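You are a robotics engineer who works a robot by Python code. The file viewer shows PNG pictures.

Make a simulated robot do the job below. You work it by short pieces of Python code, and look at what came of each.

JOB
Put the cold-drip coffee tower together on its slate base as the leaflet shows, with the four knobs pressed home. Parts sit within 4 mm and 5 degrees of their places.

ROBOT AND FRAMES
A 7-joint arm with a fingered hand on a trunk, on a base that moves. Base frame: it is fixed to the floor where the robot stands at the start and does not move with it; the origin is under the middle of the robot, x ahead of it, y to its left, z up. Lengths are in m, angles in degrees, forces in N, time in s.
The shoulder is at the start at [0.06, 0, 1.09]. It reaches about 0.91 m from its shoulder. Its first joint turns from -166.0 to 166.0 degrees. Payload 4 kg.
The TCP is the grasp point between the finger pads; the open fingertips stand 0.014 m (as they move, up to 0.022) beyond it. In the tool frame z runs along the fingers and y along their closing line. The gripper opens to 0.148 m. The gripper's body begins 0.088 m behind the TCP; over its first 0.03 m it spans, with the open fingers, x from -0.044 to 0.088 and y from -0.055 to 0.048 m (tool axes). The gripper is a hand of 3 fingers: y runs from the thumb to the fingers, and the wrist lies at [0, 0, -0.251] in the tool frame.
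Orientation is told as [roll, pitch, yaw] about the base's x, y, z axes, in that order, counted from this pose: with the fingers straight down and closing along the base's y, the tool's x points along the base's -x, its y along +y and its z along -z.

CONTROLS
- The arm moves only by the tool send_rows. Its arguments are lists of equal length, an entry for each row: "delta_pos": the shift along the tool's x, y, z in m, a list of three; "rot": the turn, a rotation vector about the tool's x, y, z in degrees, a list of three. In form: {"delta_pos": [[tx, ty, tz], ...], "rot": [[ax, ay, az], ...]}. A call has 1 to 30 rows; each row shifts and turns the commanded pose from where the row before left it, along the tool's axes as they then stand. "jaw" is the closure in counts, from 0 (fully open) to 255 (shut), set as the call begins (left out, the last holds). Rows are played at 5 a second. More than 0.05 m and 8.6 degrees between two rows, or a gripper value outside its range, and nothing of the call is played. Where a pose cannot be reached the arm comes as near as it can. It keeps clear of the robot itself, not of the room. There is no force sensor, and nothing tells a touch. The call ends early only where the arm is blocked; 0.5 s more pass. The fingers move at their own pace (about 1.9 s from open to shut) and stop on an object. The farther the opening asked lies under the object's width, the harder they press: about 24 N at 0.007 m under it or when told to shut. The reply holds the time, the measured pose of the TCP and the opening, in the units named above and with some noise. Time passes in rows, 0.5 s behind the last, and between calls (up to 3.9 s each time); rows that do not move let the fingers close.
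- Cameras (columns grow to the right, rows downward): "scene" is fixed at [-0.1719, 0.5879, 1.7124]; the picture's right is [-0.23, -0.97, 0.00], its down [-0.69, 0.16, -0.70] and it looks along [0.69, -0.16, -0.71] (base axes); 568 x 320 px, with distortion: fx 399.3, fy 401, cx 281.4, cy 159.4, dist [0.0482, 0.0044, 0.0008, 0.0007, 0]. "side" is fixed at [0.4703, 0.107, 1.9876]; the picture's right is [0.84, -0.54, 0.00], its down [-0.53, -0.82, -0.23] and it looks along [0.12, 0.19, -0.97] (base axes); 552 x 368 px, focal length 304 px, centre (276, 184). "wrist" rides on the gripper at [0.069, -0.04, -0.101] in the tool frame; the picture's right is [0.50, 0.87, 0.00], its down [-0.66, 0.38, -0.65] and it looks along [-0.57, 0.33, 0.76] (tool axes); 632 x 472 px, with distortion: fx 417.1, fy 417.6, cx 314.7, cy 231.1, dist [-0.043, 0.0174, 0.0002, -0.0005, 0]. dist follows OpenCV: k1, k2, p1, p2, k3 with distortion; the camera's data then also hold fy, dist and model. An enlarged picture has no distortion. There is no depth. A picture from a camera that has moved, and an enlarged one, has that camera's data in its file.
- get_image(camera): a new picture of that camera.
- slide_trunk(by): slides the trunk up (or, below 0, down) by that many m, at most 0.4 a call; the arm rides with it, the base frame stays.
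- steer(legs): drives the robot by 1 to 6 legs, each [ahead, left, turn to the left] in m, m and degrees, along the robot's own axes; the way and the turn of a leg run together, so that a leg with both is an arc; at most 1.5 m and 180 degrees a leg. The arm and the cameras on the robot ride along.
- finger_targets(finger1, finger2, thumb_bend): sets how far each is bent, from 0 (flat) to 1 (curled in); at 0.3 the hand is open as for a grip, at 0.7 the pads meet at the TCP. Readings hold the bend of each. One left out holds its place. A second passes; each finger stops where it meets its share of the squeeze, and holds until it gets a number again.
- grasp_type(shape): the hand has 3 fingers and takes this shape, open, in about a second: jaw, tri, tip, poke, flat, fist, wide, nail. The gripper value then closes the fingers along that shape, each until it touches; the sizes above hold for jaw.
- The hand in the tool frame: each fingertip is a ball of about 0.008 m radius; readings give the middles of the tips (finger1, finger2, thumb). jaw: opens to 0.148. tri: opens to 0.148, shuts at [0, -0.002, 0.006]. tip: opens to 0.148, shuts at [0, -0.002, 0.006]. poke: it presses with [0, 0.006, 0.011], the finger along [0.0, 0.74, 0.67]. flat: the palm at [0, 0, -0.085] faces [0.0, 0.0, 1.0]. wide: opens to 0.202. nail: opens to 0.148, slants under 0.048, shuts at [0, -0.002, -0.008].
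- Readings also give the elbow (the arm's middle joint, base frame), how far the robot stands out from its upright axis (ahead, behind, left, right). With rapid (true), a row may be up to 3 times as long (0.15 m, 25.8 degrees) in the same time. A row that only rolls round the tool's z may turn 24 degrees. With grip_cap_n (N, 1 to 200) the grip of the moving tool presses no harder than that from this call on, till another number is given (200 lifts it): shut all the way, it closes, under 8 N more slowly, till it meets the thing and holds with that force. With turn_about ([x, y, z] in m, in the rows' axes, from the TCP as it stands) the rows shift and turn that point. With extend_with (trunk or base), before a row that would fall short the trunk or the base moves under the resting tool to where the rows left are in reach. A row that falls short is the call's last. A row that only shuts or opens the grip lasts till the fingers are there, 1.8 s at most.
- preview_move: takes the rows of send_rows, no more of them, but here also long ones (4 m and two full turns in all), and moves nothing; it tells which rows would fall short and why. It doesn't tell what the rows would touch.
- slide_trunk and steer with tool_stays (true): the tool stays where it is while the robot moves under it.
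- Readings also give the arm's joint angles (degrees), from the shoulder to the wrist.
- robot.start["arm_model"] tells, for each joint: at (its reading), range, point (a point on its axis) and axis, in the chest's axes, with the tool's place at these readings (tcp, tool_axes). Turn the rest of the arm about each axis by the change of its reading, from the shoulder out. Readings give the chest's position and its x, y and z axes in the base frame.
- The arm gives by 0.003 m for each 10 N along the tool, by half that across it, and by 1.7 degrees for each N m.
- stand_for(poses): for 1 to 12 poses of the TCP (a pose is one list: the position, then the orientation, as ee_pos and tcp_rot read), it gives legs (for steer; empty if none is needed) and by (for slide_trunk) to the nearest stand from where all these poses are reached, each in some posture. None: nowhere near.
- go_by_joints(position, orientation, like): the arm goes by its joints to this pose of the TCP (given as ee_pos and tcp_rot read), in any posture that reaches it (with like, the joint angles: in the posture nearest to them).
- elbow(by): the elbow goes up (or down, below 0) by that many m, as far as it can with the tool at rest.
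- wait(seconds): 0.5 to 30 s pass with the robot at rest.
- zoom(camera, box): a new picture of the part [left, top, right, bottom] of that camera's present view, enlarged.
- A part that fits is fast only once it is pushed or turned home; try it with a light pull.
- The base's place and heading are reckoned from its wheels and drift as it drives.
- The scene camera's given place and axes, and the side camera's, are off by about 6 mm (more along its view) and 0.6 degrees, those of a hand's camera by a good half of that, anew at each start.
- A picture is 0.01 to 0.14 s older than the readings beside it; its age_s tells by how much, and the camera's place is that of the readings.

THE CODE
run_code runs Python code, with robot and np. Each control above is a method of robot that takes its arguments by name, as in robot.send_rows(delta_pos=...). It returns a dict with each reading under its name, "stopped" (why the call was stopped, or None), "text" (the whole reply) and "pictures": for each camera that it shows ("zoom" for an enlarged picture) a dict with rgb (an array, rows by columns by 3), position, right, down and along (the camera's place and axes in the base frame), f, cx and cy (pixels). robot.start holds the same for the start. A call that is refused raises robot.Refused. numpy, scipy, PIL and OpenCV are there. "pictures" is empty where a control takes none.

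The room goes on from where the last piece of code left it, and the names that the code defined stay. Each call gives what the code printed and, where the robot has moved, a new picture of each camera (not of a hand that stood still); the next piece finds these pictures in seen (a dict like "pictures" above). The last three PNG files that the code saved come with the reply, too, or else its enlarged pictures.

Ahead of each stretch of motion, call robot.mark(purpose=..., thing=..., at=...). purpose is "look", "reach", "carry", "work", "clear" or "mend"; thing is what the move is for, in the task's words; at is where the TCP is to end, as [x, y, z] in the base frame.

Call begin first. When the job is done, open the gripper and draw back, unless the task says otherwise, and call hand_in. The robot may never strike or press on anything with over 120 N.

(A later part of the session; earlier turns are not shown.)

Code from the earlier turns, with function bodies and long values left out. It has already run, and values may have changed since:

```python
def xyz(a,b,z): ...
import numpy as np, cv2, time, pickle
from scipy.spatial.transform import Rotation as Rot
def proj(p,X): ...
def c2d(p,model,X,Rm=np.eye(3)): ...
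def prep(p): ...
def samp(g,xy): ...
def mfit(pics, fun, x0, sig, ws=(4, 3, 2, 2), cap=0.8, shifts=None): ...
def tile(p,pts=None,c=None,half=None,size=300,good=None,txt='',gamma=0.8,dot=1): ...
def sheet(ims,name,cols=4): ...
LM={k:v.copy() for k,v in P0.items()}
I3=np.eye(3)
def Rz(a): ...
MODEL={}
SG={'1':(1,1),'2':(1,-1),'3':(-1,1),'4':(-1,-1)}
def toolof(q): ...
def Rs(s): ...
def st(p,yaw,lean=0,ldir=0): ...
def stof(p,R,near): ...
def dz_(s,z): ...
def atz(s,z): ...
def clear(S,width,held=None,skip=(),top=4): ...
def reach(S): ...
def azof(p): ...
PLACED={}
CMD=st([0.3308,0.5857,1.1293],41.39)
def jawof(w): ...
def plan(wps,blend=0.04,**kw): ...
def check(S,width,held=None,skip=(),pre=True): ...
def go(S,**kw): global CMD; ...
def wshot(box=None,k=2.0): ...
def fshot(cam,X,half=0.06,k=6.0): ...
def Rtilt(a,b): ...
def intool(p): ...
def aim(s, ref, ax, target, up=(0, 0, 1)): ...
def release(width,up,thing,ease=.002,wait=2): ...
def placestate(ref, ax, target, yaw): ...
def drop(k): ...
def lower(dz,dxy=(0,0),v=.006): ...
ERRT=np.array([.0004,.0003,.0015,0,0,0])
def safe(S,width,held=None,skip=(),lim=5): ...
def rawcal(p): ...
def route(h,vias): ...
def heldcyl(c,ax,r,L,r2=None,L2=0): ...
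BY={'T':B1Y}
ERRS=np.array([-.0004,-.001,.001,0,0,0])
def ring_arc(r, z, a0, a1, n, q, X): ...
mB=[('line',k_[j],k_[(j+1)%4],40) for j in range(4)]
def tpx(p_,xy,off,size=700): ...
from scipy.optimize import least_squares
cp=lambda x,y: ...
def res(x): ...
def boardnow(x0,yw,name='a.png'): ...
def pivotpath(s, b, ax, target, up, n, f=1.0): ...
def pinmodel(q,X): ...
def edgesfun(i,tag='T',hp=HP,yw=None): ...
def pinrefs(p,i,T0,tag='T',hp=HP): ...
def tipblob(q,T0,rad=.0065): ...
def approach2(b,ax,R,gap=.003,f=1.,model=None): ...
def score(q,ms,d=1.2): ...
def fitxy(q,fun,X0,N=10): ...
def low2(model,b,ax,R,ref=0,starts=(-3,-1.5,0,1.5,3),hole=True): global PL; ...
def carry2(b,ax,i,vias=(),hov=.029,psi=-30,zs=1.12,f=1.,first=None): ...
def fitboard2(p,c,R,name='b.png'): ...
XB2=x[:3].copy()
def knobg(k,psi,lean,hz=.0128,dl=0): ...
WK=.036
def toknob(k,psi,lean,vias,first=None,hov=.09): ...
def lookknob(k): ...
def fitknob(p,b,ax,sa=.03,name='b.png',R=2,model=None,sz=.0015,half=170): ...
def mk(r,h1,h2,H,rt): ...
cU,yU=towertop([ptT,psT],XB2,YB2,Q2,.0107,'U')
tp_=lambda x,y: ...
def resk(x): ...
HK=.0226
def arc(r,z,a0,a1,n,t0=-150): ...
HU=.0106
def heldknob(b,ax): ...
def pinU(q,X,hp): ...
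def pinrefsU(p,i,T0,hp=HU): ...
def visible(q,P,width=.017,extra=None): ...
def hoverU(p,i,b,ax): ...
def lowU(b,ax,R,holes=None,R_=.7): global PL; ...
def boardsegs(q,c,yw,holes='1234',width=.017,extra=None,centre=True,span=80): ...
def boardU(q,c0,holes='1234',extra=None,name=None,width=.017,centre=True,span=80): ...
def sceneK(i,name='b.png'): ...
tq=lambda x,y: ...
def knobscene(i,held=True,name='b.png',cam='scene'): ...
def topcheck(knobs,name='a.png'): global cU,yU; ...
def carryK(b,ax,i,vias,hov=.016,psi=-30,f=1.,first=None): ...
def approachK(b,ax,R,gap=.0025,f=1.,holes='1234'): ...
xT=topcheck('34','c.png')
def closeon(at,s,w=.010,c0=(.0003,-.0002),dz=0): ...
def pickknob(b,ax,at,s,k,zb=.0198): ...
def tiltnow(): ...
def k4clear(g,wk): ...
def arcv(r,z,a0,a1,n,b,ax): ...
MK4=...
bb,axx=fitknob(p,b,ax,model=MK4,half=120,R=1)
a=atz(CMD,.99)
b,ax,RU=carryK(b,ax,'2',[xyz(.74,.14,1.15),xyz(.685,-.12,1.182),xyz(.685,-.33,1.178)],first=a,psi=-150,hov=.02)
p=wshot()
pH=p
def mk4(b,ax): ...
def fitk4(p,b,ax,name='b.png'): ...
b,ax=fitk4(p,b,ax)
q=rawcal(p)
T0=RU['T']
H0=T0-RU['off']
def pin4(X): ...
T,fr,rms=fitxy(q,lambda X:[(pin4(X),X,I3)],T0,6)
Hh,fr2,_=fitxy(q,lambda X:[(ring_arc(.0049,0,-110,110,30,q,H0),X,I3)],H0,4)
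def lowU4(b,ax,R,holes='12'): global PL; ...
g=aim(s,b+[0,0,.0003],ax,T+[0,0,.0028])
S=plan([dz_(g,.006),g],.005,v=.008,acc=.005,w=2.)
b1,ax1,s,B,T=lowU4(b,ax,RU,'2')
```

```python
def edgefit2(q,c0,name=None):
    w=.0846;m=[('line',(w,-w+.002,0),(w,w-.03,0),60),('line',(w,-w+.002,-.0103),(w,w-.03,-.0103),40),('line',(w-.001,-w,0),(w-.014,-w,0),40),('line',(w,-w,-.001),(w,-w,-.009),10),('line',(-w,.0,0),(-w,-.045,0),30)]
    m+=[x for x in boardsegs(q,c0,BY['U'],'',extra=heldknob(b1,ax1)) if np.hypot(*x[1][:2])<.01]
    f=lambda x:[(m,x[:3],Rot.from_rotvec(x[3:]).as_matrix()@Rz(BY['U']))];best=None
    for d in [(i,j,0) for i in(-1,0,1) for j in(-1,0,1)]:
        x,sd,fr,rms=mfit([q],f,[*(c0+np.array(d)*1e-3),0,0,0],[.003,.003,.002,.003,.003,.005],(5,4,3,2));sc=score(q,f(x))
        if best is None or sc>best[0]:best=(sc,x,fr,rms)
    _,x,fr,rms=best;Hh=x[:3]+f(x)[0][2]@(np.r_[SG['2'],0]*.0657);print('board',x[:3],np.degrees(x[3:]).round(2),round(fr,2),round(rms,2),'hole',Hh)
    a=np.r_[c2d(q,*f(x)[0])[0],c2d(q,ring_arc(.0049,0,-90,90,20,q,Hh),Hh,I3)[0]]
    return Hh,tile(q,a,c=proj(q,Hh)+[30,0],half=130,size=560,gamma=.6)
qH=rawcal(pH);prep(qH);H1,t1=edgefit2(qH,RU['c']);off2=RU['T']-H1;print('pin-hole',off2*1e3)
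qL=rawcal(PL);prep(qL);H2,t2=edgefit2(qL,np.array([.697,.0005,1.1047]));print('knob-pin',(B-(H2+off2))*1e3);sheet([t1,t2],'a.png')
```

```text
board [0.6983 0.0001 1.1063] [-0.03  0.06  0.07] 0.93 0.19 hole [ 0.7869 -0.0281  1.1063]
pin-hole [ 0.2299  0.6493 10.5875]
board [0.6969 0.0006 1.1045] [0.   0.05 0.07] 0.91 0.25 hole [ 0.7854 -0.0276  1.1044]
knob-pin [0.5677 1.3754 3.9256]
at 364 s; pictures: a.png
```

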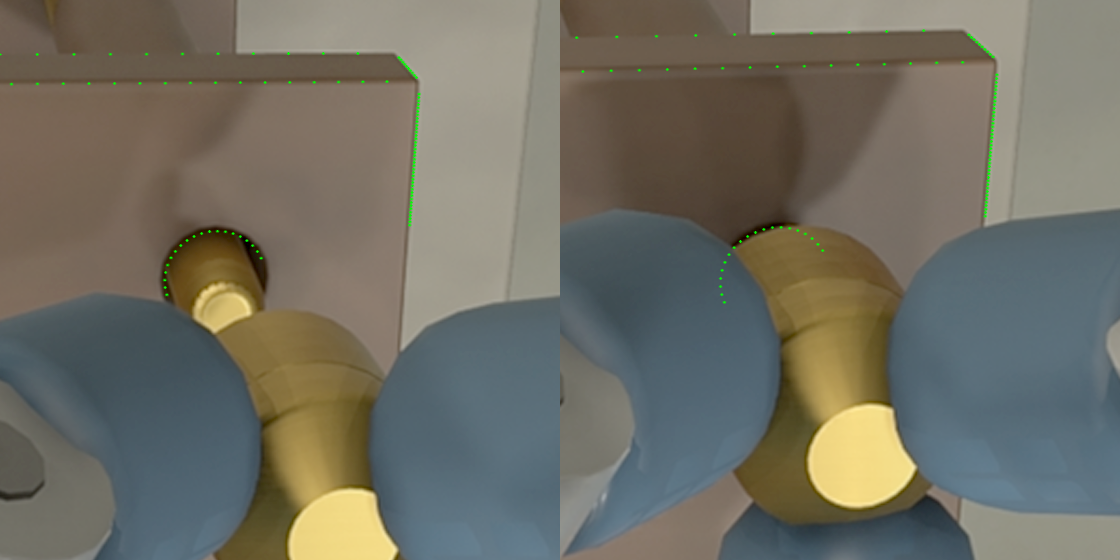

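```python
g=CMD.copy();g[:2]+=[-.0004,-.0012]
r=go(plan([dz_(g,-.0012),dz_(g,-.0077)],.0005,v=.003,acc=.003))
RU['off']=off2
def low4(b,ax):
    global PL
    p=PL=wshot();b,ax=fitk4(p,b,ax,None);q=rawcal(p);prep(q);s=stof(*toolof(q),CMD[3]);Hh,t=edgefit2(q,np.array([.6975,.0003,1.1053]));B=s[:3]+Rs(s)@b
    print('knob-pin',((B-Hh-off2)*1e3).round(2),'axis',np.degrees(Rs(s)@ax)[:2].round(2))
    e1=np.cross([0,1,0],ax);e1/=np.linalg.norm(e1);sheet([t,tile(q,c2d(intool(p),mk4(b,ax),b,np.array([e1,np.cross(ax,e1),ax]).T)[0],c=proj(q,B+[0,0,.008]),half=100,size=560,gamma=.6)],'a.png');return b,ax,s,B-Hh-off2
b2,ax2,s,e=low4(b1,ax1);print('moved in hand',((b2-b1)*1e3).round(2))
```

```text
t 364.8 read-cmd [ 0.4 -2.   3.3] [-0.  -0.1  0.1] w 0.0257 q [46, 52, -59, 56, 51, 74, 36]
in hand [-1.95 -3.46 20.24] axis [ 0.2858  0.1168 -0.9512] 0.81 0.41
board [ 0.697  -0.      1.1048] [-0.04  0.15  0.13] 0.87 0.22 hole [ 0.7856 -0.0281  1.1046]
knob-pin [-0.12  0.23 -4.4 ] axis [ 1.02 -0.29]
moved in hand [ 0.08 -0.03 -0.07]
at 365 s; pictures: scene, wrist, side, a.png
```

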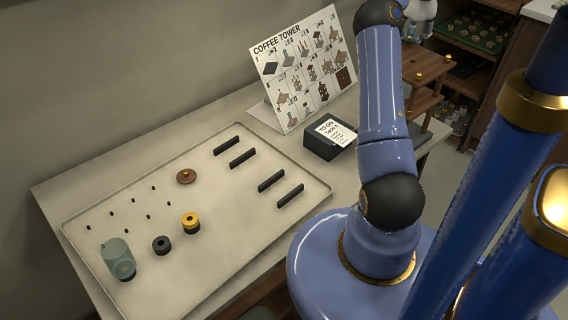

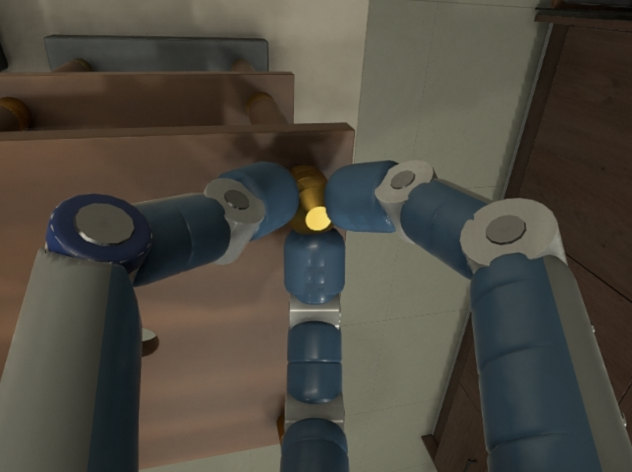

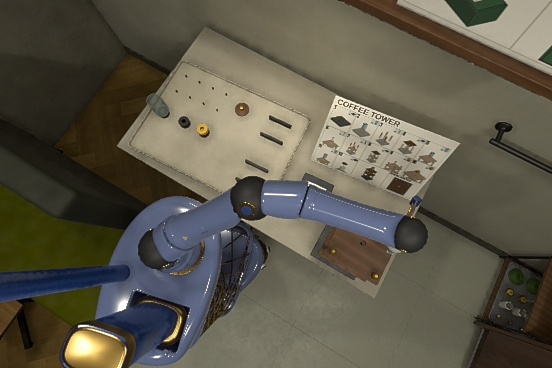

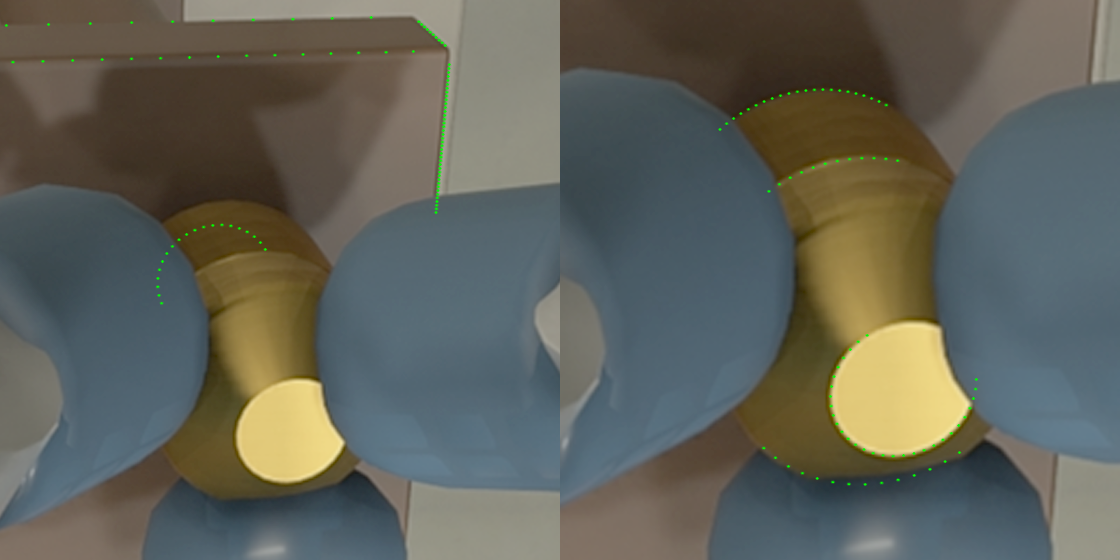

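```python
def rack():
    pt=fshot('side',XB2,.125);ps=fshot('scene',XB2,.14);prep(pt);prep(ps);best=None
    for d in((0,0),(2,0),(-2,0),(0,2),(0,-2)):
        f=lambda x:[(mB+[('hole',0,0,0,.0079,30)],x[:3],Rot.from_rotvec(x[3:]).as_matrix()@Rz(yU))]
        x,sd,fr,rms=mfit([pt,ps],f,xT+np.r_[d,0,0,0,0]*1e-3,[.002,.002,.002,.02,.02,.02],(4,3,2,1.5));sc=score(pt,f(x))+score(ps,f(x))
        if best is None or sc>best[0]:best=(sc,x,fr)
    _,x,fr=best;D=Rot.from_rotvec(x[3:]).as_matrix()-Rot.from_rotvec(xT[3:]).as_matrix()
    print('corners moved',[((x[:3]-xT[:3]+D@Rz(yU)@(np.r_[SG[i],0]*.0657))*1e3).round(1).tolist() for i in '1234'],round(fr,2))
robot.mark(purpose='work',thing='knob',at=dz_(CMD,-.014)[:3].tolist())
r=lower(.0072,v=.002);print(r['fingertips'])
b3,ax3,s,e=low4(b2,ax2);print('moved in hand',((b3-b1)*1e3).round(2));rack()
```

```text
t 365.9 read-cmd [ 1.5 -2.   5.6] [ 0.1 -0.  -0. ] w 0.0256 q [46, 52, -58, 57, 51, 73, 36]
[[0.0111, 0.0066, 0.0021], [-0.0098, 0.0048, 0.0019], [-0.0004, -0.0149, 0.0021]]
in hand [-1.51 -3.37 19.57] axis [ 0.2903  0.1075 -0.9509] 0.65 0.38
board [0.6978 0.0016 1.1053] [-0.04  0.13  0.16] 0.8 0.22 hole [ 0.7864 -0.0265  1.1051]
knob-pin [ 0.15  0.31 -8.72] axis [1.06 0.39]
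moved in hand [ 0.53  0.06 -0.75]
corners moved [[-0.7, -0.0, 0.1], [-0.3, 0.2, 0.0], [-0.5, -0.5, -0.0], [-0.1, -0.3, -0.1]] 0.62
at 366 s; pictures: scene, wrist, side, a.png
```

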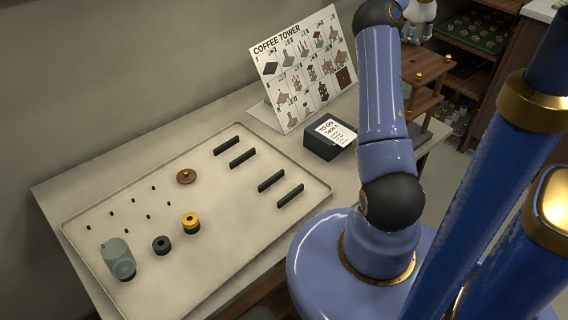

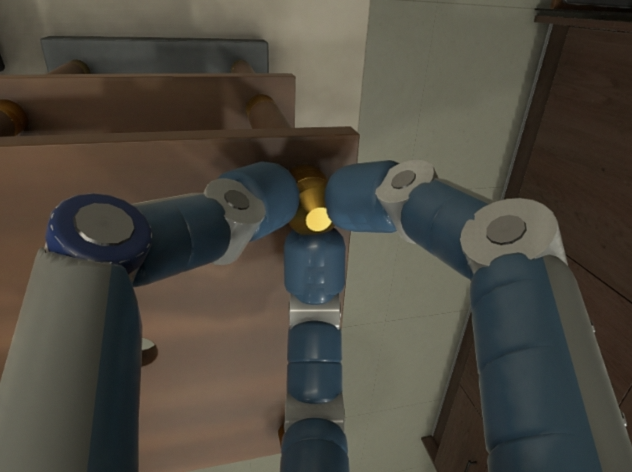

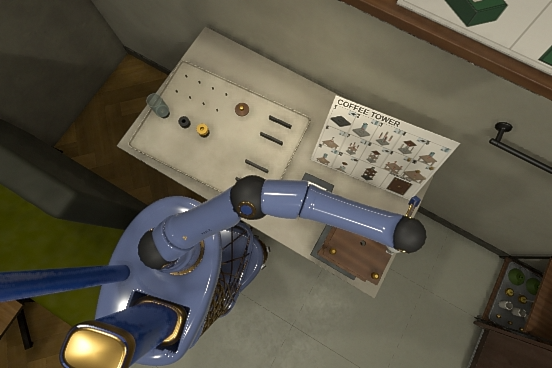

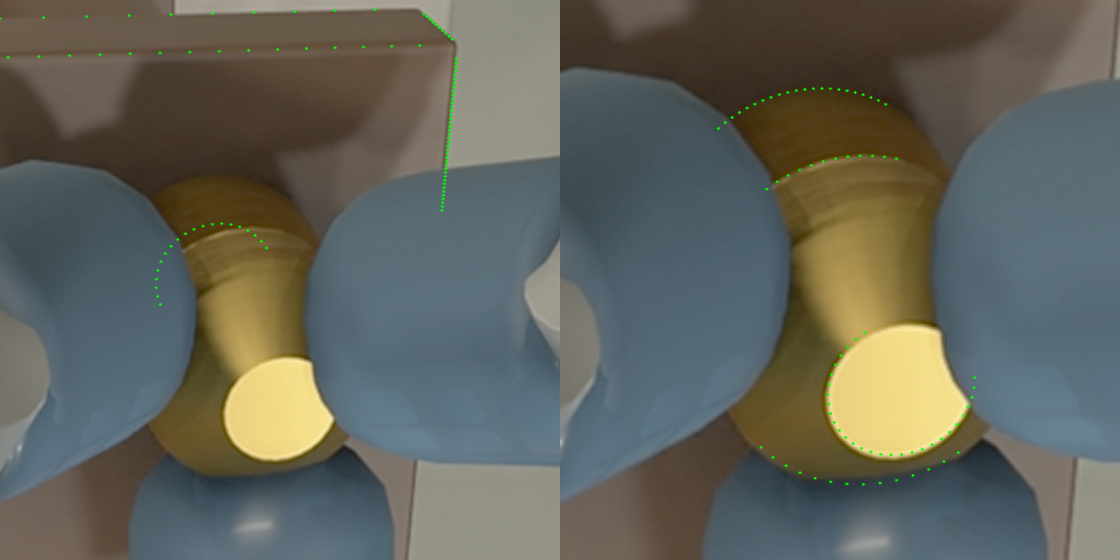

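```python
def press(dz):
    g=dz_(CMD,-dz);g[:2]+=np.array([.93,-.37])*dz*.11;return go(plan([g],v=.0015,acc=.003))
r=press(.004);b4,ax4,s,e=low4(b3-[0,0,.0005],ax3);rack()
```

```text
t 366.7 read-cmd [ 1.5 -1.8  9.1] [-0.1  0.2 -0.2] w 0.0257 q [46, 52, -58, 57, 51, 73, 36]
in hand [-1.34 -3.3  18.94] axis [ 0.2863  0.1072 -0.9521] 0.83 0.41
board [ 0.6976 -0.0004  1.1052] [-0.05  0.11  0.03] 0.78 0.21 hole [ 0.7861 -0.0286  1.105 ]
knob-pin [ 0.43  0.49 -8.34] axis [0.65 0.43]
corners moved [[-0.6, -0.0, 0.0], [-0.2, 0.2, -0.0], [-0.4, -0.5, -0.0], [0.1, -0.3, -0.1]] 0.6
at 367 s; pictures: scene, wrist, side, a.png
```

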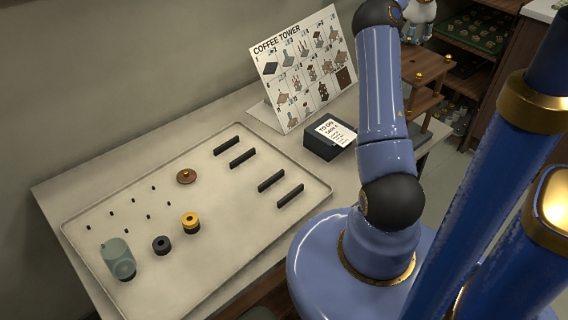

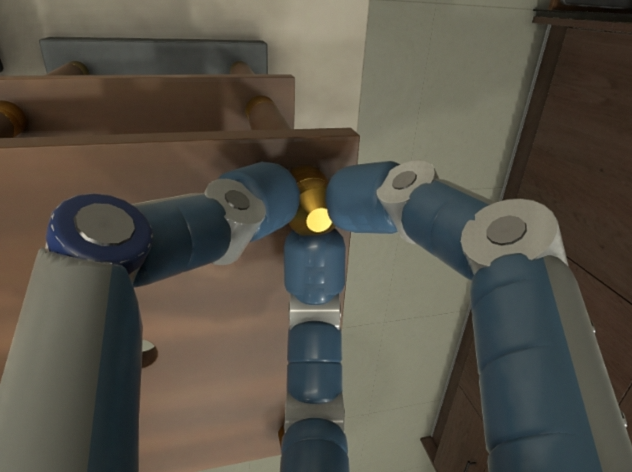

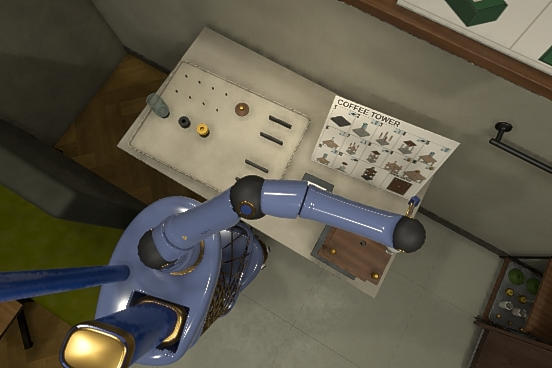

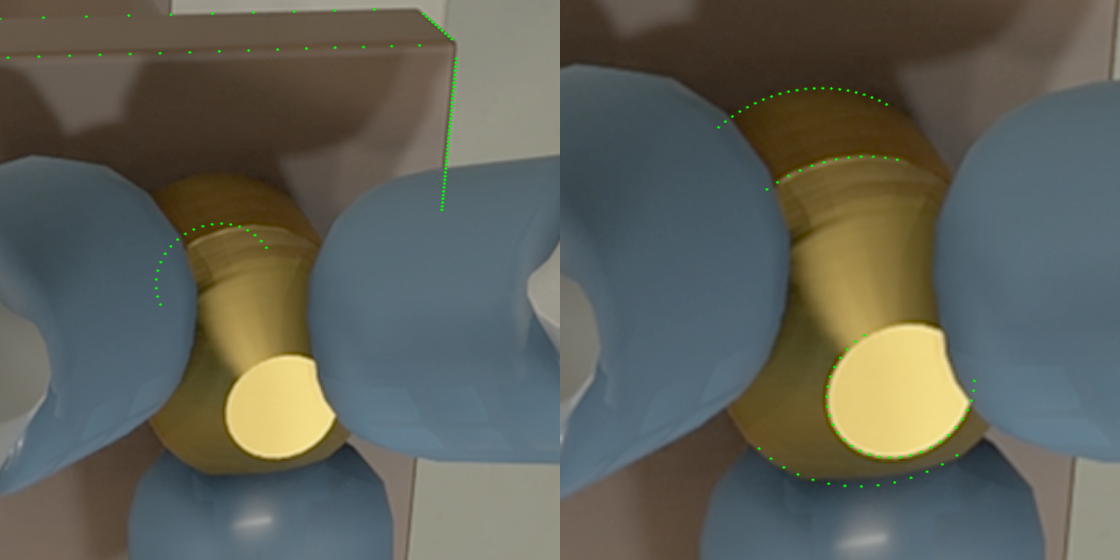

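```python
r=press(.003);b5,ax5,s,e=low4(b4-[0,0,.0005],ax4);rack()
assert np.linalg.norm(e[:2])<.002
g=dz_(CMD,.0125);g[:2]-=np.array([.93,-.37])*.007*.11
robot.mark(purpose='work',thing='knob',at=g[:3].tolist())
r=go(plan([g],v=.003,acc=.002));print(r['fingertips'])
b6,ax6,s,e=low4(b5+[0,0,.0012],ax5);rack()
```

```text
t 367.4 read-cmd [-0.5 -1.5 11.3] [ 0.1  0.6 -0.3] w 0.026 q [46, 52, -58, 58, 51, 73, 36]
in hand [-1.28 -3.25 18.73] axis [ 0.2857  0.109  -0.9521] 0.83 0.46
board [ 0.6986 -0.0002  1.1054] [-0.04  0.07  0.01] 0.76 0.21 hole [ 0.7871 -0.0285  1.1053]
knob-pin [ 0.3   0.46 -8.34] axis [0.3  0.52]
corners moved [[-0.6, -0.1, 0.3], [-0.2, 0.1, 0.1], [-0.4, -0.5, 0.0], [0.0, -0.3, -0.1]] 0.62
t 368.7 read-cmd [-0.2 -1.8  1.7] [ 0.2 -0.   0. ] w 0.0253 q [46, 52, -58, 57, 51, 74, 36]
[[0.0093, 0.0055, 0.0016], [-0.0098, 0.0048, 0.0019], [0.0, -0.0153, 0.0025]]
in hand [-1.6  -3.47 19.96] axis [ 0.2779  0.1102 -0.9543] 0.83 0.44
board [0.6971 0.0005 1.1056] [ 0.   -0.08  0.03] 0.85 0.22 hole [ 0.7856 -0.0278  1.1058]
knob-pin [ 0.55  0.59 -8.06] axis [0.45 0.14]
corners moved [[-1.3, 0.3, 0.5], [-0.8, 0.6, 1.1], [-1.0, -0.2, -0.1], [-0.6, 0.1, 0.6]] 0.6
at 369 s; pictures: scene, wrist, side, a.png
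```

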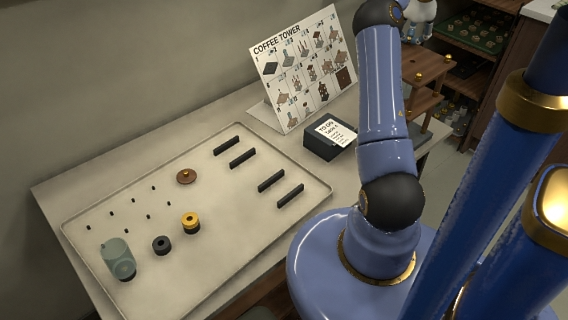

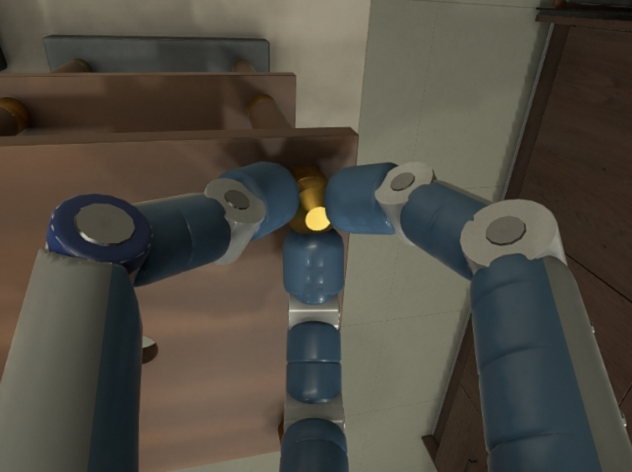

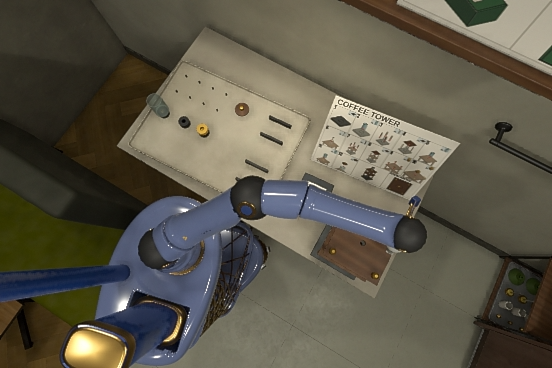

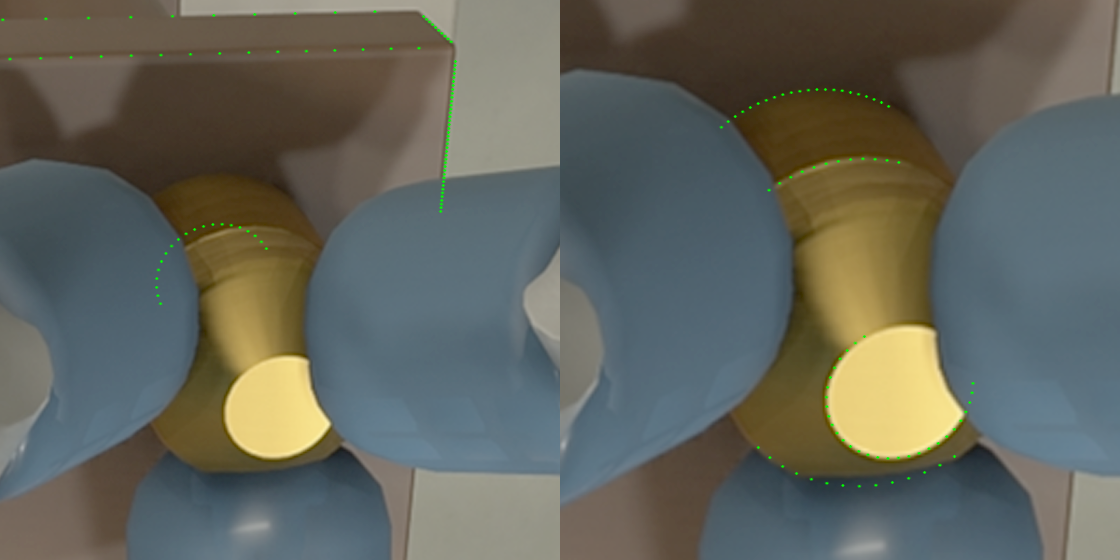

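```python
r=lower(.0012,v=.002)
PLACED['K2']=[('c',LM['U2'].copy(),.009,1.105,1.129)]
print(reach(np.array([dz_(CMD,.04)])))
r=release(WK,.04,'knob',ease=0)
HV=.0159;RV=.0217
def valveg(psi,hz=.012):
    P=LM['valve']-[0,0,HV-hz];s=st(P,azof(P)+psi,0,0);s[:3]-=Rs(s)@[0,0,.006];return s
print(LM['valve'],MODEL['valve'],LM['g2top'],MODEL['g2top'],LM['lid'],MODEL['lid'])
for psi in range(-170,41,15):
    g=valveg(psi);c=clear(np.array([dz_(g,.1),dz_(g,.05),dz_(g,.02),g]),.062,None,('tray','valve','hv'),2);print(psi,[(a,b) for a,b,_,_ in c])
```

```text
t 369.2 read-cmd [-0.6 -3.1  2.3] [ 0.2 -0.   0. ] w 0.0253 q [46, 52, -58, 57, 51, 74, 36]
[0.6273]
t 371.8 read-cmd [-1.1 -2.6  2.1] [ 0.1 -0.  -0. ] w 0.0363 q [49, 51, -58, 49, 49, 80, 40]
[0.4858 0.6777 0.8646] [('ring', 0.0217, 0, 'all', 50), ('ring', 0.0082, 0, 'all', 24), ('side', 0.0217, -0.0159, 0, 6), ('ring', 0.0217, -0.0159, 'front', 24)] [0.3878 0.8407 0.9373] [('ring', 0.0288, 0, 'all', 60), ('side', 0.0288, -0.0856, 0, 16), ('ring', 0.0288, -0.0856, 'front', 30)] [0.6681 0.6789 0.8515] [('ring', 0.0071, 0, 'back', 12), ('side', 0.0076, -0.0162, 0, 8), ('ring', 0.0076, -0.0162, 'front', 12), ('ring', 0.0295, -0.0162, 'back', 24), ('ring', 0.0295, -0.021699999999999997, 'front', 24)]
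-170 [(31.6, 'h1'), (58.9, 'pegs')]
-155 [(40.6, 'h1'), (62.4, 'pegs')]
-140 [(44.8, 'h1'), (62.2, 'g2')]
-125 [(35.2, 'h1'), (69.8, 'g2')]
-110 [(27.3, 'h1'), (81.9, 'pegs')]
-95 [(22.3, 'h1'), (72.7, 'pegs')]
-80 [(21.4, 'h1'), (64.9, 'pegs')]
-65 [(24.7, 'h1'), (59.8, 'pegs')]
-50 [(31.6, 'h1'), (58.9, 'pegs')]
-35 [(40.6, 'h1'), (62.4, 'pegs')]
-20 [(44.8, 'h1'), (69.2, 'pegs')]
-5 [(35.2, 'h1'), (77.9, 'pegs')]
10 [(27.3, 'h1'), (81.9, 'pegs')]
25 [(22.3, 'h1'), (72.7, 'pegs')]
40 [(21.4, 'h1'), (64.9, 'pegs')]
at 372 s; pictures: scene, wrist, side
```

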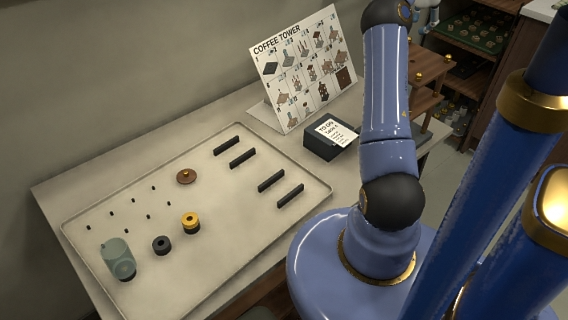

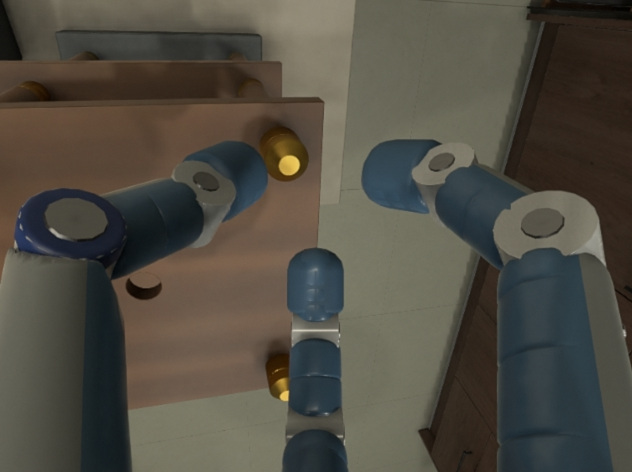

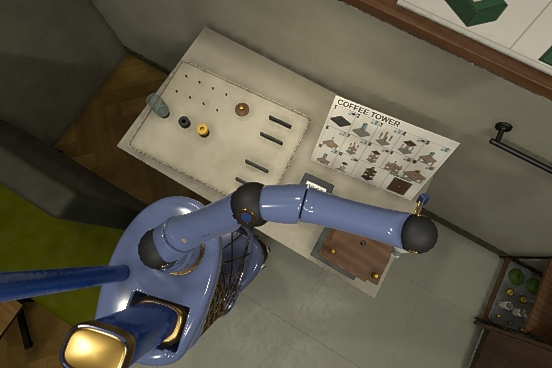

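```python
MV=[('ring',RV,HV,'all',60),('ring',.0082,HV,'all',30),('ring',RV,0,'front',30)]
def lookpart(model,bottom,name='a.png',half=230,R=2,sa=.002):
    p=wshot();q=rawcal(p);s=stof(*toolof(q),CMD[3])
    b0=Rs(s).T@(bottom-s[:3]);ax0=Rs(s).T@[0,0,1]
    b,ax=fitknob(p,b0,ax0,sa=sa,name=name,R=R,model=model,half=half)
    at=b+ax*((.005-b[2])/ax[2]);print('at tips',at*1e3,'map',(b0+ax0*((.005-b0[2])/ax0[2]))*1e3,'bottom',b0[2]*1e3,b[2]*1e3);return b,ax,at,s
g=valveg(-140)-ERRT;h=dz_(g,.09)
S=plan(route(h,[xyz(.66,-.31,1.172),xyz(.66,-.08,1.168)])+[h,g],[.06,.1,.06],slow=lambda D:np.where(np.linalg.norm(D[:,:3]-g[:3],axis=1)<.035,.014,1))
check(S,.062,skip=('tray',));safe(S,.062,skip=('tray',));robot.mark(purpose='reach',thing='brass valve',at=g[:3].tolist());r=go(S,jaw=jawof(.062))
b,ax,at,s=lookpart(MV,LM['valve']-[0,0,HV])
```

```text
rows 25 reach 0.392..0.627 psi -149..-135 clear [(7.4, 'valve', 24, 14), (11.4, 'hv', 25, 14), (21.1, 'K1', 3, 44), (30.5, 'K2', 0, 44)]
rows 25 reach 0.627 clear [(7.4, 'valve'), (11.4, 'hv'), (21.1, 'K1')]
t 377.3 read-cmd [ 2.  -2.4  3.7] [-0.2 -0.1 -0.1] w 0.0627 q [-40, 51, -36, 102, 43, 41, 16]
in hand [ 1.38 -1.98 19.41] axis [ 0.0003 -0.0012 -1.    ] fit 0.75 0.44 sd [0.11 0.06 0.16]
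at tips [ 1.3862 -1.9932  5.    ] map [ 2.7679 -1.582   5.    ] bottom 19.509443484293623 19.41338272831457
at 377 s; pictures: scene, wrist, side, a.png
```

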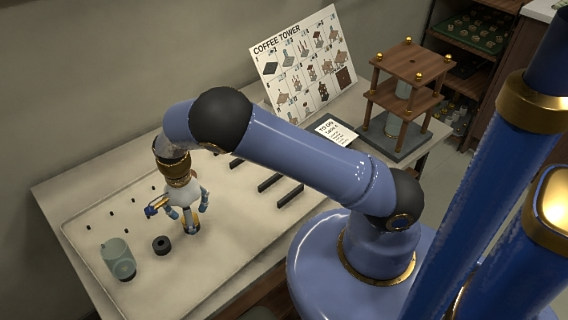

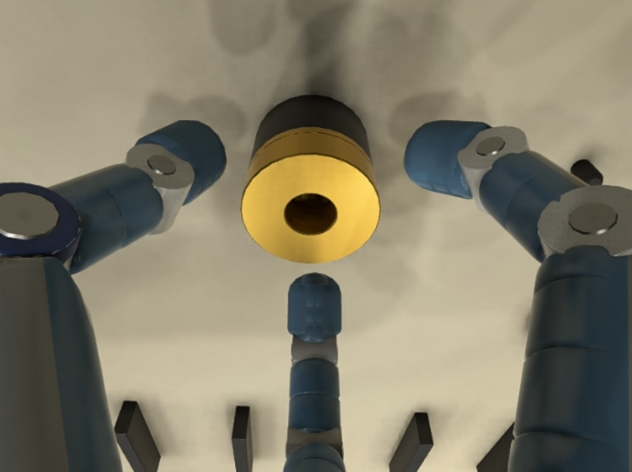

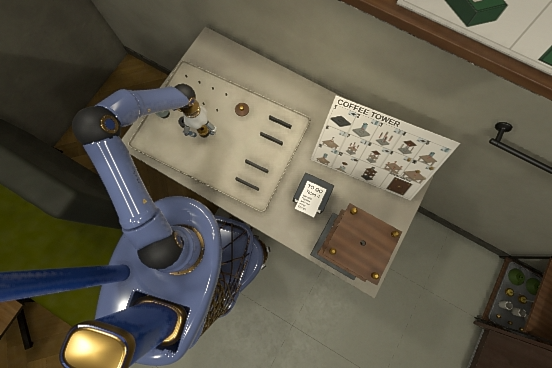

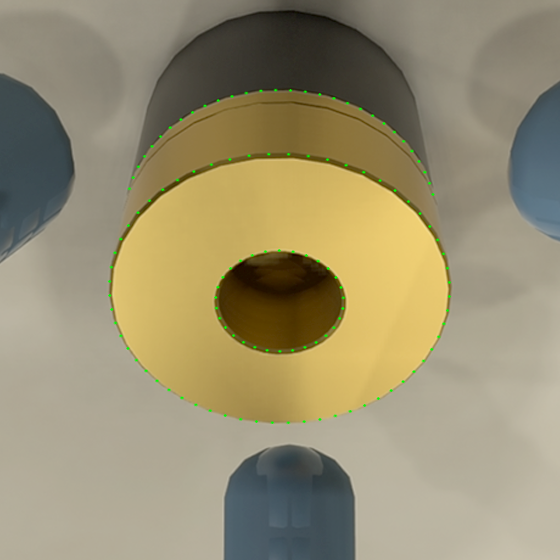

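```python
xT=topcheck('1234','c.png')
closeon(at,s,w=.036,dz=-.0018)
robot.mark(purpose='carry',thing='brass valve',at=dz_(CMD,.034)[:3].tolist())
r=go(plan([dz_(CMD,.034)],v=.012,acc=.005));print(r['fingertips'])
MVH=[('ring',RV,HV,'all',60),('ring',.0082,HV,'all',30)]+arc(RV,0,-40,40,24)
p=wshot();b,ax=fitknob(p,b-np.r_[at[:2],0]+[.0003,-.0002,-.003],ax,model=MVH,half=230)
ps=fshot('scene',LM['valve']+[0,0,.015],.06);sheet([tile(ps,np.array([proj(ps,LM['valve'])]),c=proj(ps,LM['valve']+[0,0,.015]),half=ps['f']/1.08*.06,size=600,gamma=.6)],'a.png')
```

```text
board [0.698  0.0012 1.1049] [-0.18 -0.29  0.31] 0.84 0.36
knob 1 from hole [0.35 0.29 1.13] tilt [ 0.3 -0.1] 0.82
knob 2 from hole [0.45 0.31 0.56] tilt [ 0.3 -0.2] 0.8
knob 3 from hole [0.34 0.78 1.4 ] tilt [ 0.3 -0.3] 0.82
knob 4 from hole [0.22 0.26 0.95] tilt [ 0.3 -0.1] 0.78
t 378.4 read-cmd [ 1.  -2.2  4.1] [-0.2 -0.1 -0.1] w 0.043 q [-40, 51, -36, 102, 44, 41, 16]
[[0.022, 0.0135, 0.0032], [-0.0234, 0.0131, 0.0046], [-0.0006, -0.0254, 0.004]]
t 379.9 read-cmd [ 2.5 -1.   4.2] [-0.2 -0.1 -0.1] w 0.043 q [-42, 47, -38, 102, 40, 44, 18]
[[0.022, 0.0135, 0.0032], [-0.0234, 0.0131, 0.0046], [-0.0006, -0.0254, 0.004]]
in hand [ 1.27 -0.35 16.36] axis [-0.028  -0.0054 -0.9996] fit 0.66 0.41 sd [0.14 0.11 0.19]
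at 380 s; pictures: scene, wrist, side, c.png, b.png, a.png
```

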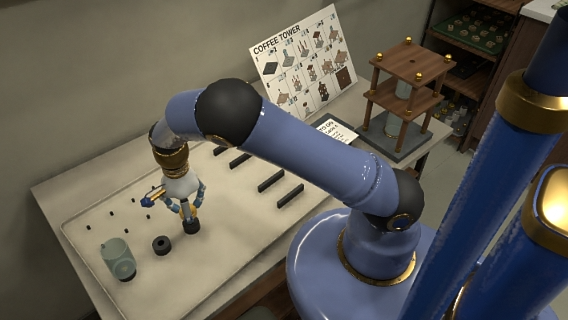

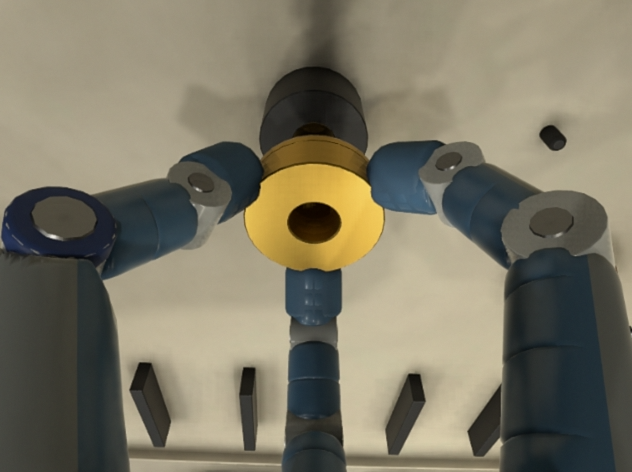

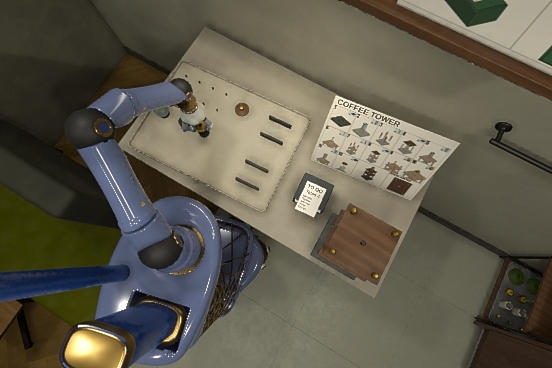

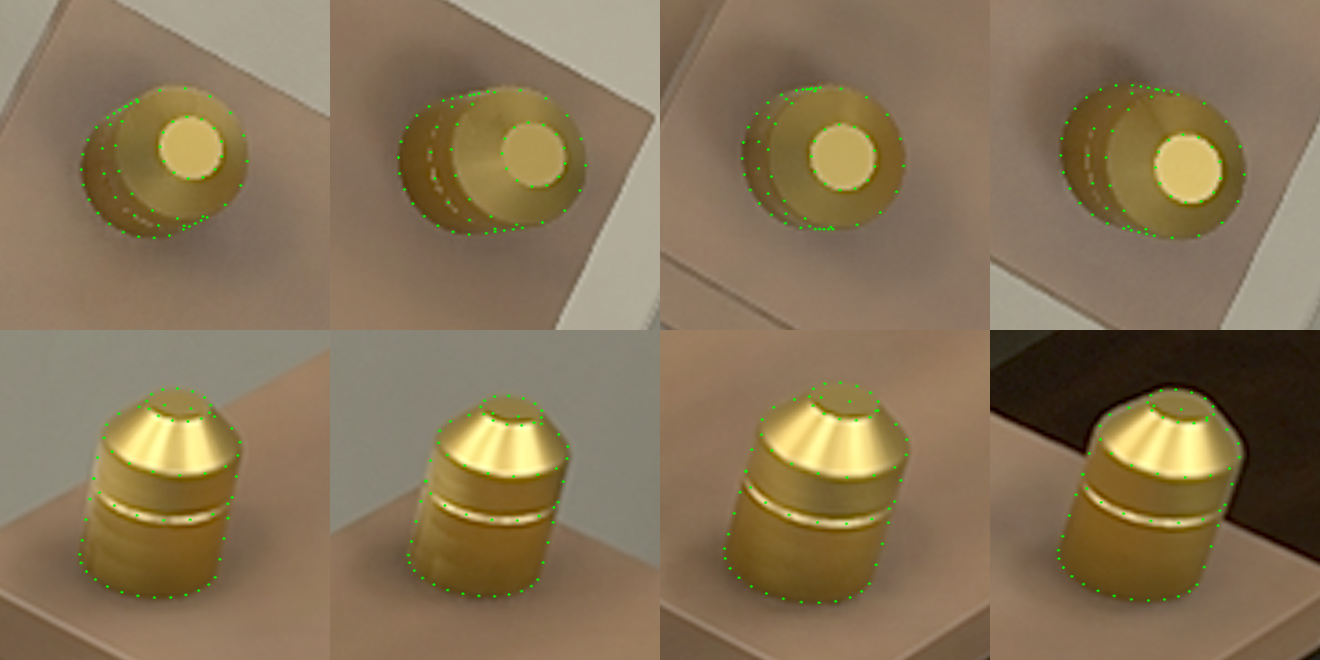

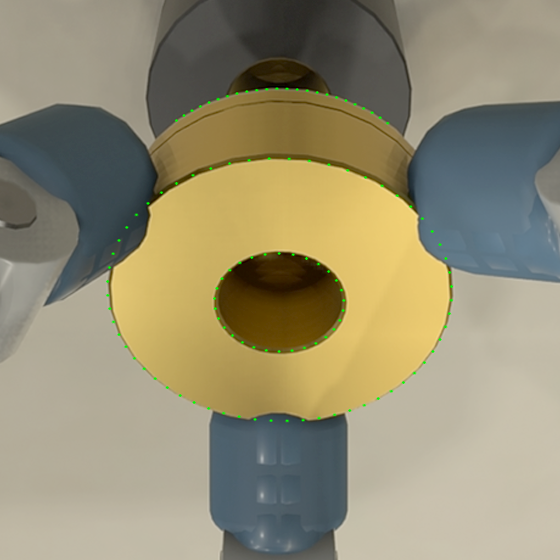

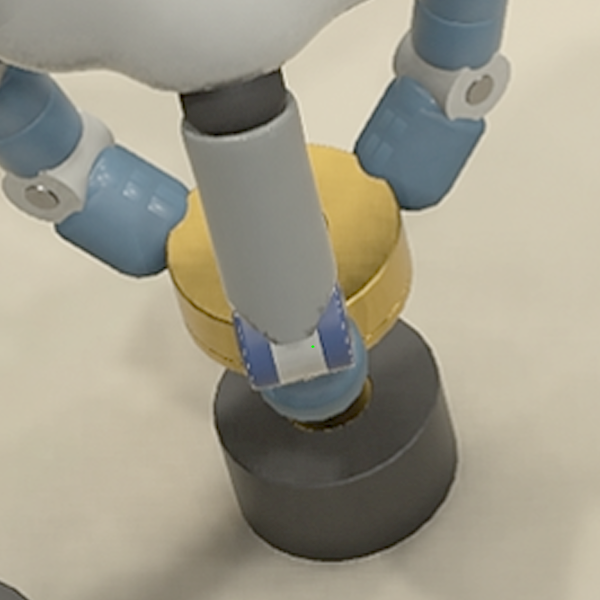

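```python
drop('valve');cU=xT[:3].copy();yU=yU+xT[5];BY['U']=yU;xT[5]=0
def heldvalve(b,ax): return np.r_[heldcyl(b+ax*HV,ax,RV,HV),[[*(b-ax*t),.0075] for t in(.004,.011,.018)]]
h=placestate(b,ax,cU+[0,0,.040],azof(cU)-150)-ERRS
a=atz(CMD,1.0)
S=plan([a]+route(h,[xyz(.66,.12,1.15),xyz(.622,-.12,1.18)])+[h],[.085,.1,.1]);check(S[1:],.043,heldvalve(b,ax));safe(S[1:],.043,heldvalve(b,ax),lim=10)
robot.mark(purpose='carry',thing='brass valve',at=dz_(h,-.04)[:3].tolist());r=go(S)
p=wshot();b,ax=fitknob(p,b,ax,model=MVH,half=230,R=1)
q=rawcal(p);s=stof(*toolof(q),CMD[3]);cb,Rb,_=boardU(q,cU,holes='',extra=heldvalve(b,ax),name='a.png',width=.043);B=s[:3]+Rs(s)@b;print('valve-hole',((B-cb)*1e3).round(2),'axis',np.degrees(Rs(s)@ax)[:2].round(2))
ps=fshot('scene',B,.07);prep(ps);sheet([tile(ps,np.r_[c2d(ps,MV,B,I3)[0][::2],c2d(ps,[('ring',.0079,0,'all',24)],cU,I3)[0]],c=proj(ps,B-[0,0,.012]),half=ps['f']/1.2*.05,size=600,gamma=.6)],'c.png')
```

```text
rows 21 reach 0.412..0.622 psi -150..-138 clear [(13.5, 'board2', 21, 'held'), (16.8, 'hv', 0, 'held'), (32.7, 'K3', 18, 29), (39.2, 'K1', 17, 14)]
rows 21 reach 0.622 clear [(13.5, 'board2'), (16.8, 'hv'), (32.7, 'K3')]
t 384.6 read-cmd [-1.2 -1.4  2. ] [-0.3 -0.3  0.4] w 0.0428 q [-85, -47, -127, 52, -35, 95, 77]
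in hand [ 0.84  0.26 16.89] axis [ 0.0101 -0.0181 -0.9998] fit 0.63 0.39 sd [0.15 0.11 0.18]
board [0.6964 0.0004 1.1042] [-0.02 -0.08  0.06] 0.88 0.18 115
valve-hole [-1.06 -0.14 39.89] axis [2.37 0.2 ]
at 385 s; pictures: scene, wrist, side, b.png, a.png, c.png
```

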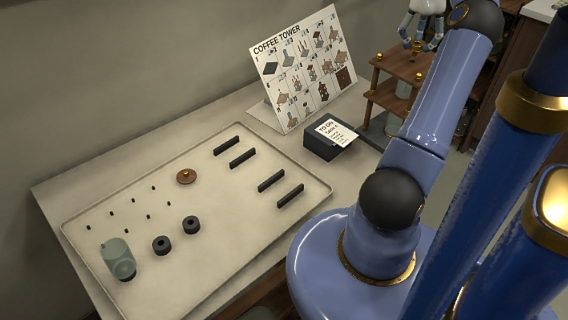

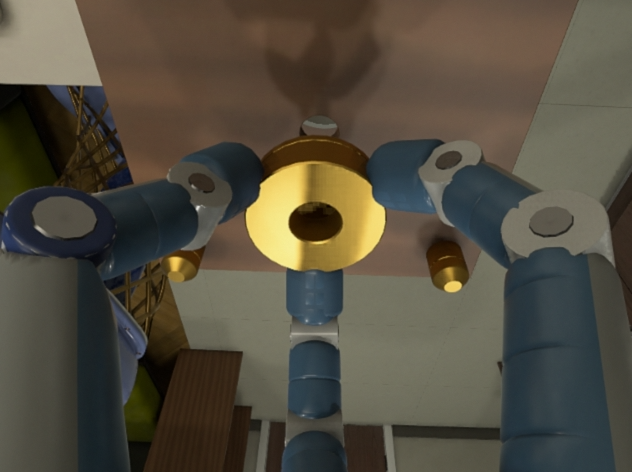

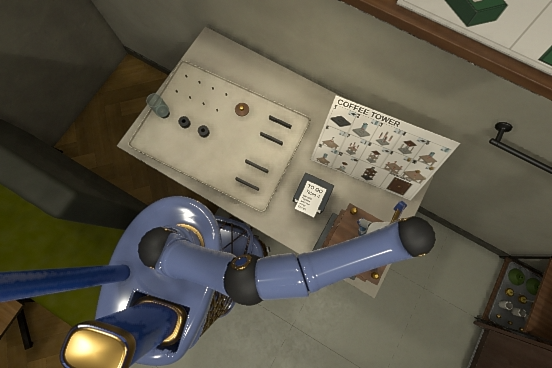

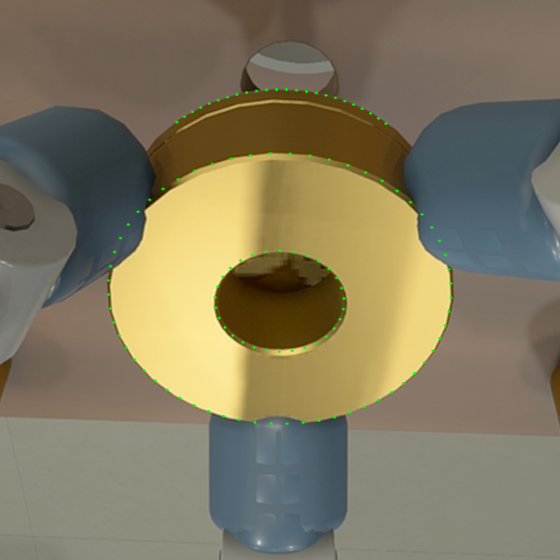

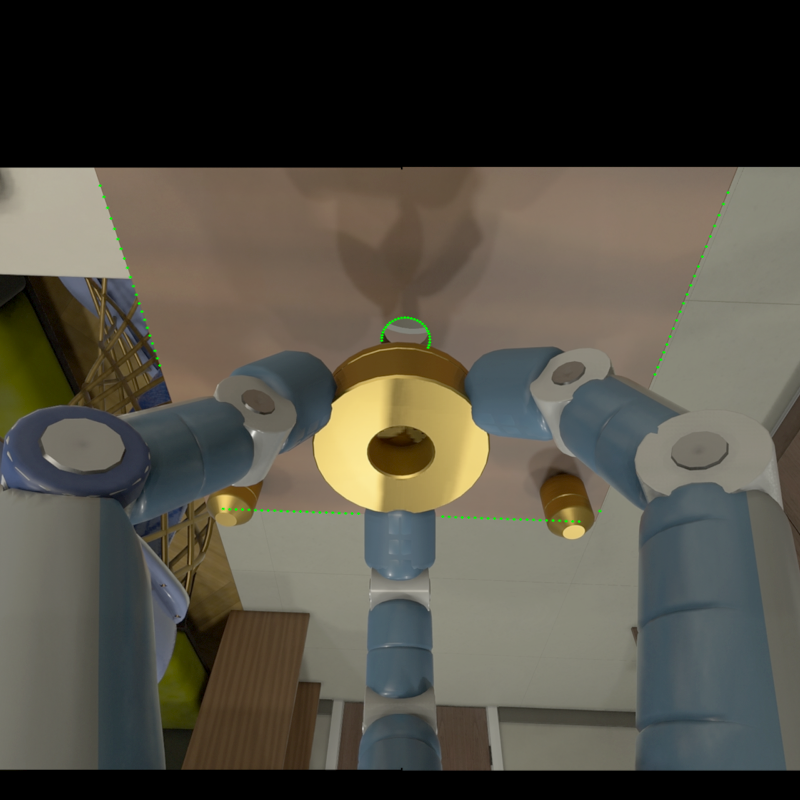

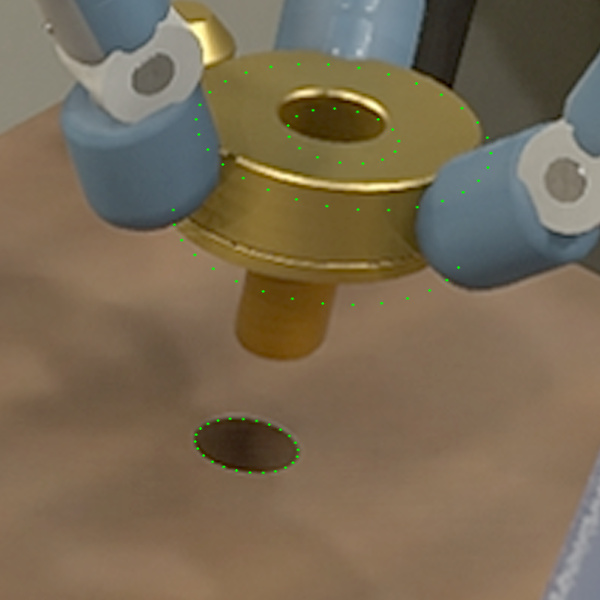

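```python
def regcam(q,cb,Rb):
    # the wrist camera moved so that the board it saw lies on the map's board (yaw and place only)
    D=Rz(yU)@Rb.T;q2=dict(q);q2['position']=cU+D@(q['position']-cb)
    for k in('right','down','along'):q2[k]=D@np.array(q[k])
    return q2,D
LS=[.0205,.007]
def valvefit(p,b,ax,fitshape=False,name='a.png',c0=None):
    q=rawcal(p);s=stof(*toolof(q),CMD[3]);cb,Rb,_=boardU(q,cU if c0 is None else c0,holes='',extra=heldvalve(b,ax),width=.043)
    qw,D=regcam(q,cb,Rb);B0=cU+D@(s[:3]+Rs(s)@b-cb);a0=D@Rs(s)@ax;ps=fshot('scene',B0,.07);prep(ps)
    mw=ring_arc(RV,0,-38,38,24,qw,B0)+ring_arc(RV-.0004,HV,-45,45,20,qw,B0)+ring_arc(RV,HV-.0004,80,165,20,qw,B0)+ring_arc(RV,HV-.0004,-165,-80,20,qw,B0)+ring_arc(.0079,HV-.0003,-60,60,12,qw,B0)
    def ms(L,r): return ring_arc(RV,0,-45,45,24,ps,B0)+ring_arc(RV,HV-.0003,125,235,20,ps,B0)+ring_arc(.0079,HV-.0003,-70,70,12,ps,B0)+([('side',r,-min(L-.002,B0[2]-cU[2]-.001),-.012,8)] if B0[2]-cU[2]>.014 else [])+(ring_arc(r-.0003,-L,-60,60,14,ps,B0) if B0[2]-cU[2]>L else [])
    def resid(x,w):
        out=[]
        for q_,m in((qw,mw),(ps,ms(*(x[5:] if fitshape else LS)))):
            out.append(c2d(q_,m,x[:3],Rtilt(*x[3:5])))
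        return out
    x=np.r_[B0,a0[:2],LS];sig=np.array([.002,.002,.002,.03,.03,.003 if fitshape else 1e-6,.0005 if fitshape else 1e-6]);x0=x.copy()
    for w in(10,7,5,3,2,2):
        tg=[]
        for q_,(a,nn,_) in zip((qw,ps),resid(x,w)):
            t=np.arange(-w,w+.01,.25);G=np.array([np.linalg.norm(samp(q_['_g'],a+nn*(u+1))-samp(q_['_g'],a+nn*(u-1)),axis=1) for u in t]);G=G*np.exp(-.5*(t/w)**2)[:,None]
            tg.append((a+nn*t[G.argmax(0)][:,None],nn,np.minimum(G.max(0),.6)/.6))
        o=least_squares(lambda z:np.concatenate([((a-P)*nn).sum(1)*wt for (a,_,_),(P,nn,wt) in zip(resid(x0+z*sig,w),tg)]+[z*.5]),(x-x0)/sig,loss='soft_l1',f_scale=.5);x=x0+o.x*sig
    L=x[5] if fitshape else LS[0];aw=Rtilt(*x[3:5])[:,2];print('valve-hole',((x[:3]-cU)*1e3).round(2),'tip',((x[:3]-aw*L-cU)*1e3).round(2),'tilt',np.degrees(aw[:2]).round(2),'spigot',(x[5:]*1e3).round(2),'wrist only',((B0-cU)*1e3).round(2))
    A=resid(x,0);sheet([tile(qw,A[0][0],c=proj(qw,x[:3]+aw*.008),half=190,size=560,gamma=.6),tile(ps,np.r_[A[1][0],c2d(ps,[('ring',.0079,0,'all',24)],cU,I3)[0]],c=proj(ps,x[:3]-[0,0,.008]),half=ps['f']/1.2*.04,size=560,gamma=.6)],name)
    return x,aw,Rs(s).T@(cb+D.T@(x[:3]-cU)-s[:3]),Rs(s).T@D.T@aw,s
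x,aw,b,ax,s=valvefit(p,b,ax,True);print(b,ax)
```

```text
board [0.6964 0.0004 1.1042] [-0.02 -0.08  0.06] 0.88 0.18 115
valve-hole [-0.43  0.11 40.88] tip [-1.31  0.   19.57] tilt [2.38 0.28] spigot [21.33  6.69] wrist only [-1.01 -0.15 39.89]
[ 0.0014 -0.      0.0159] [ 0.0086 -0.0198 -0.9998]
at 385 s; pictures: a.png
```

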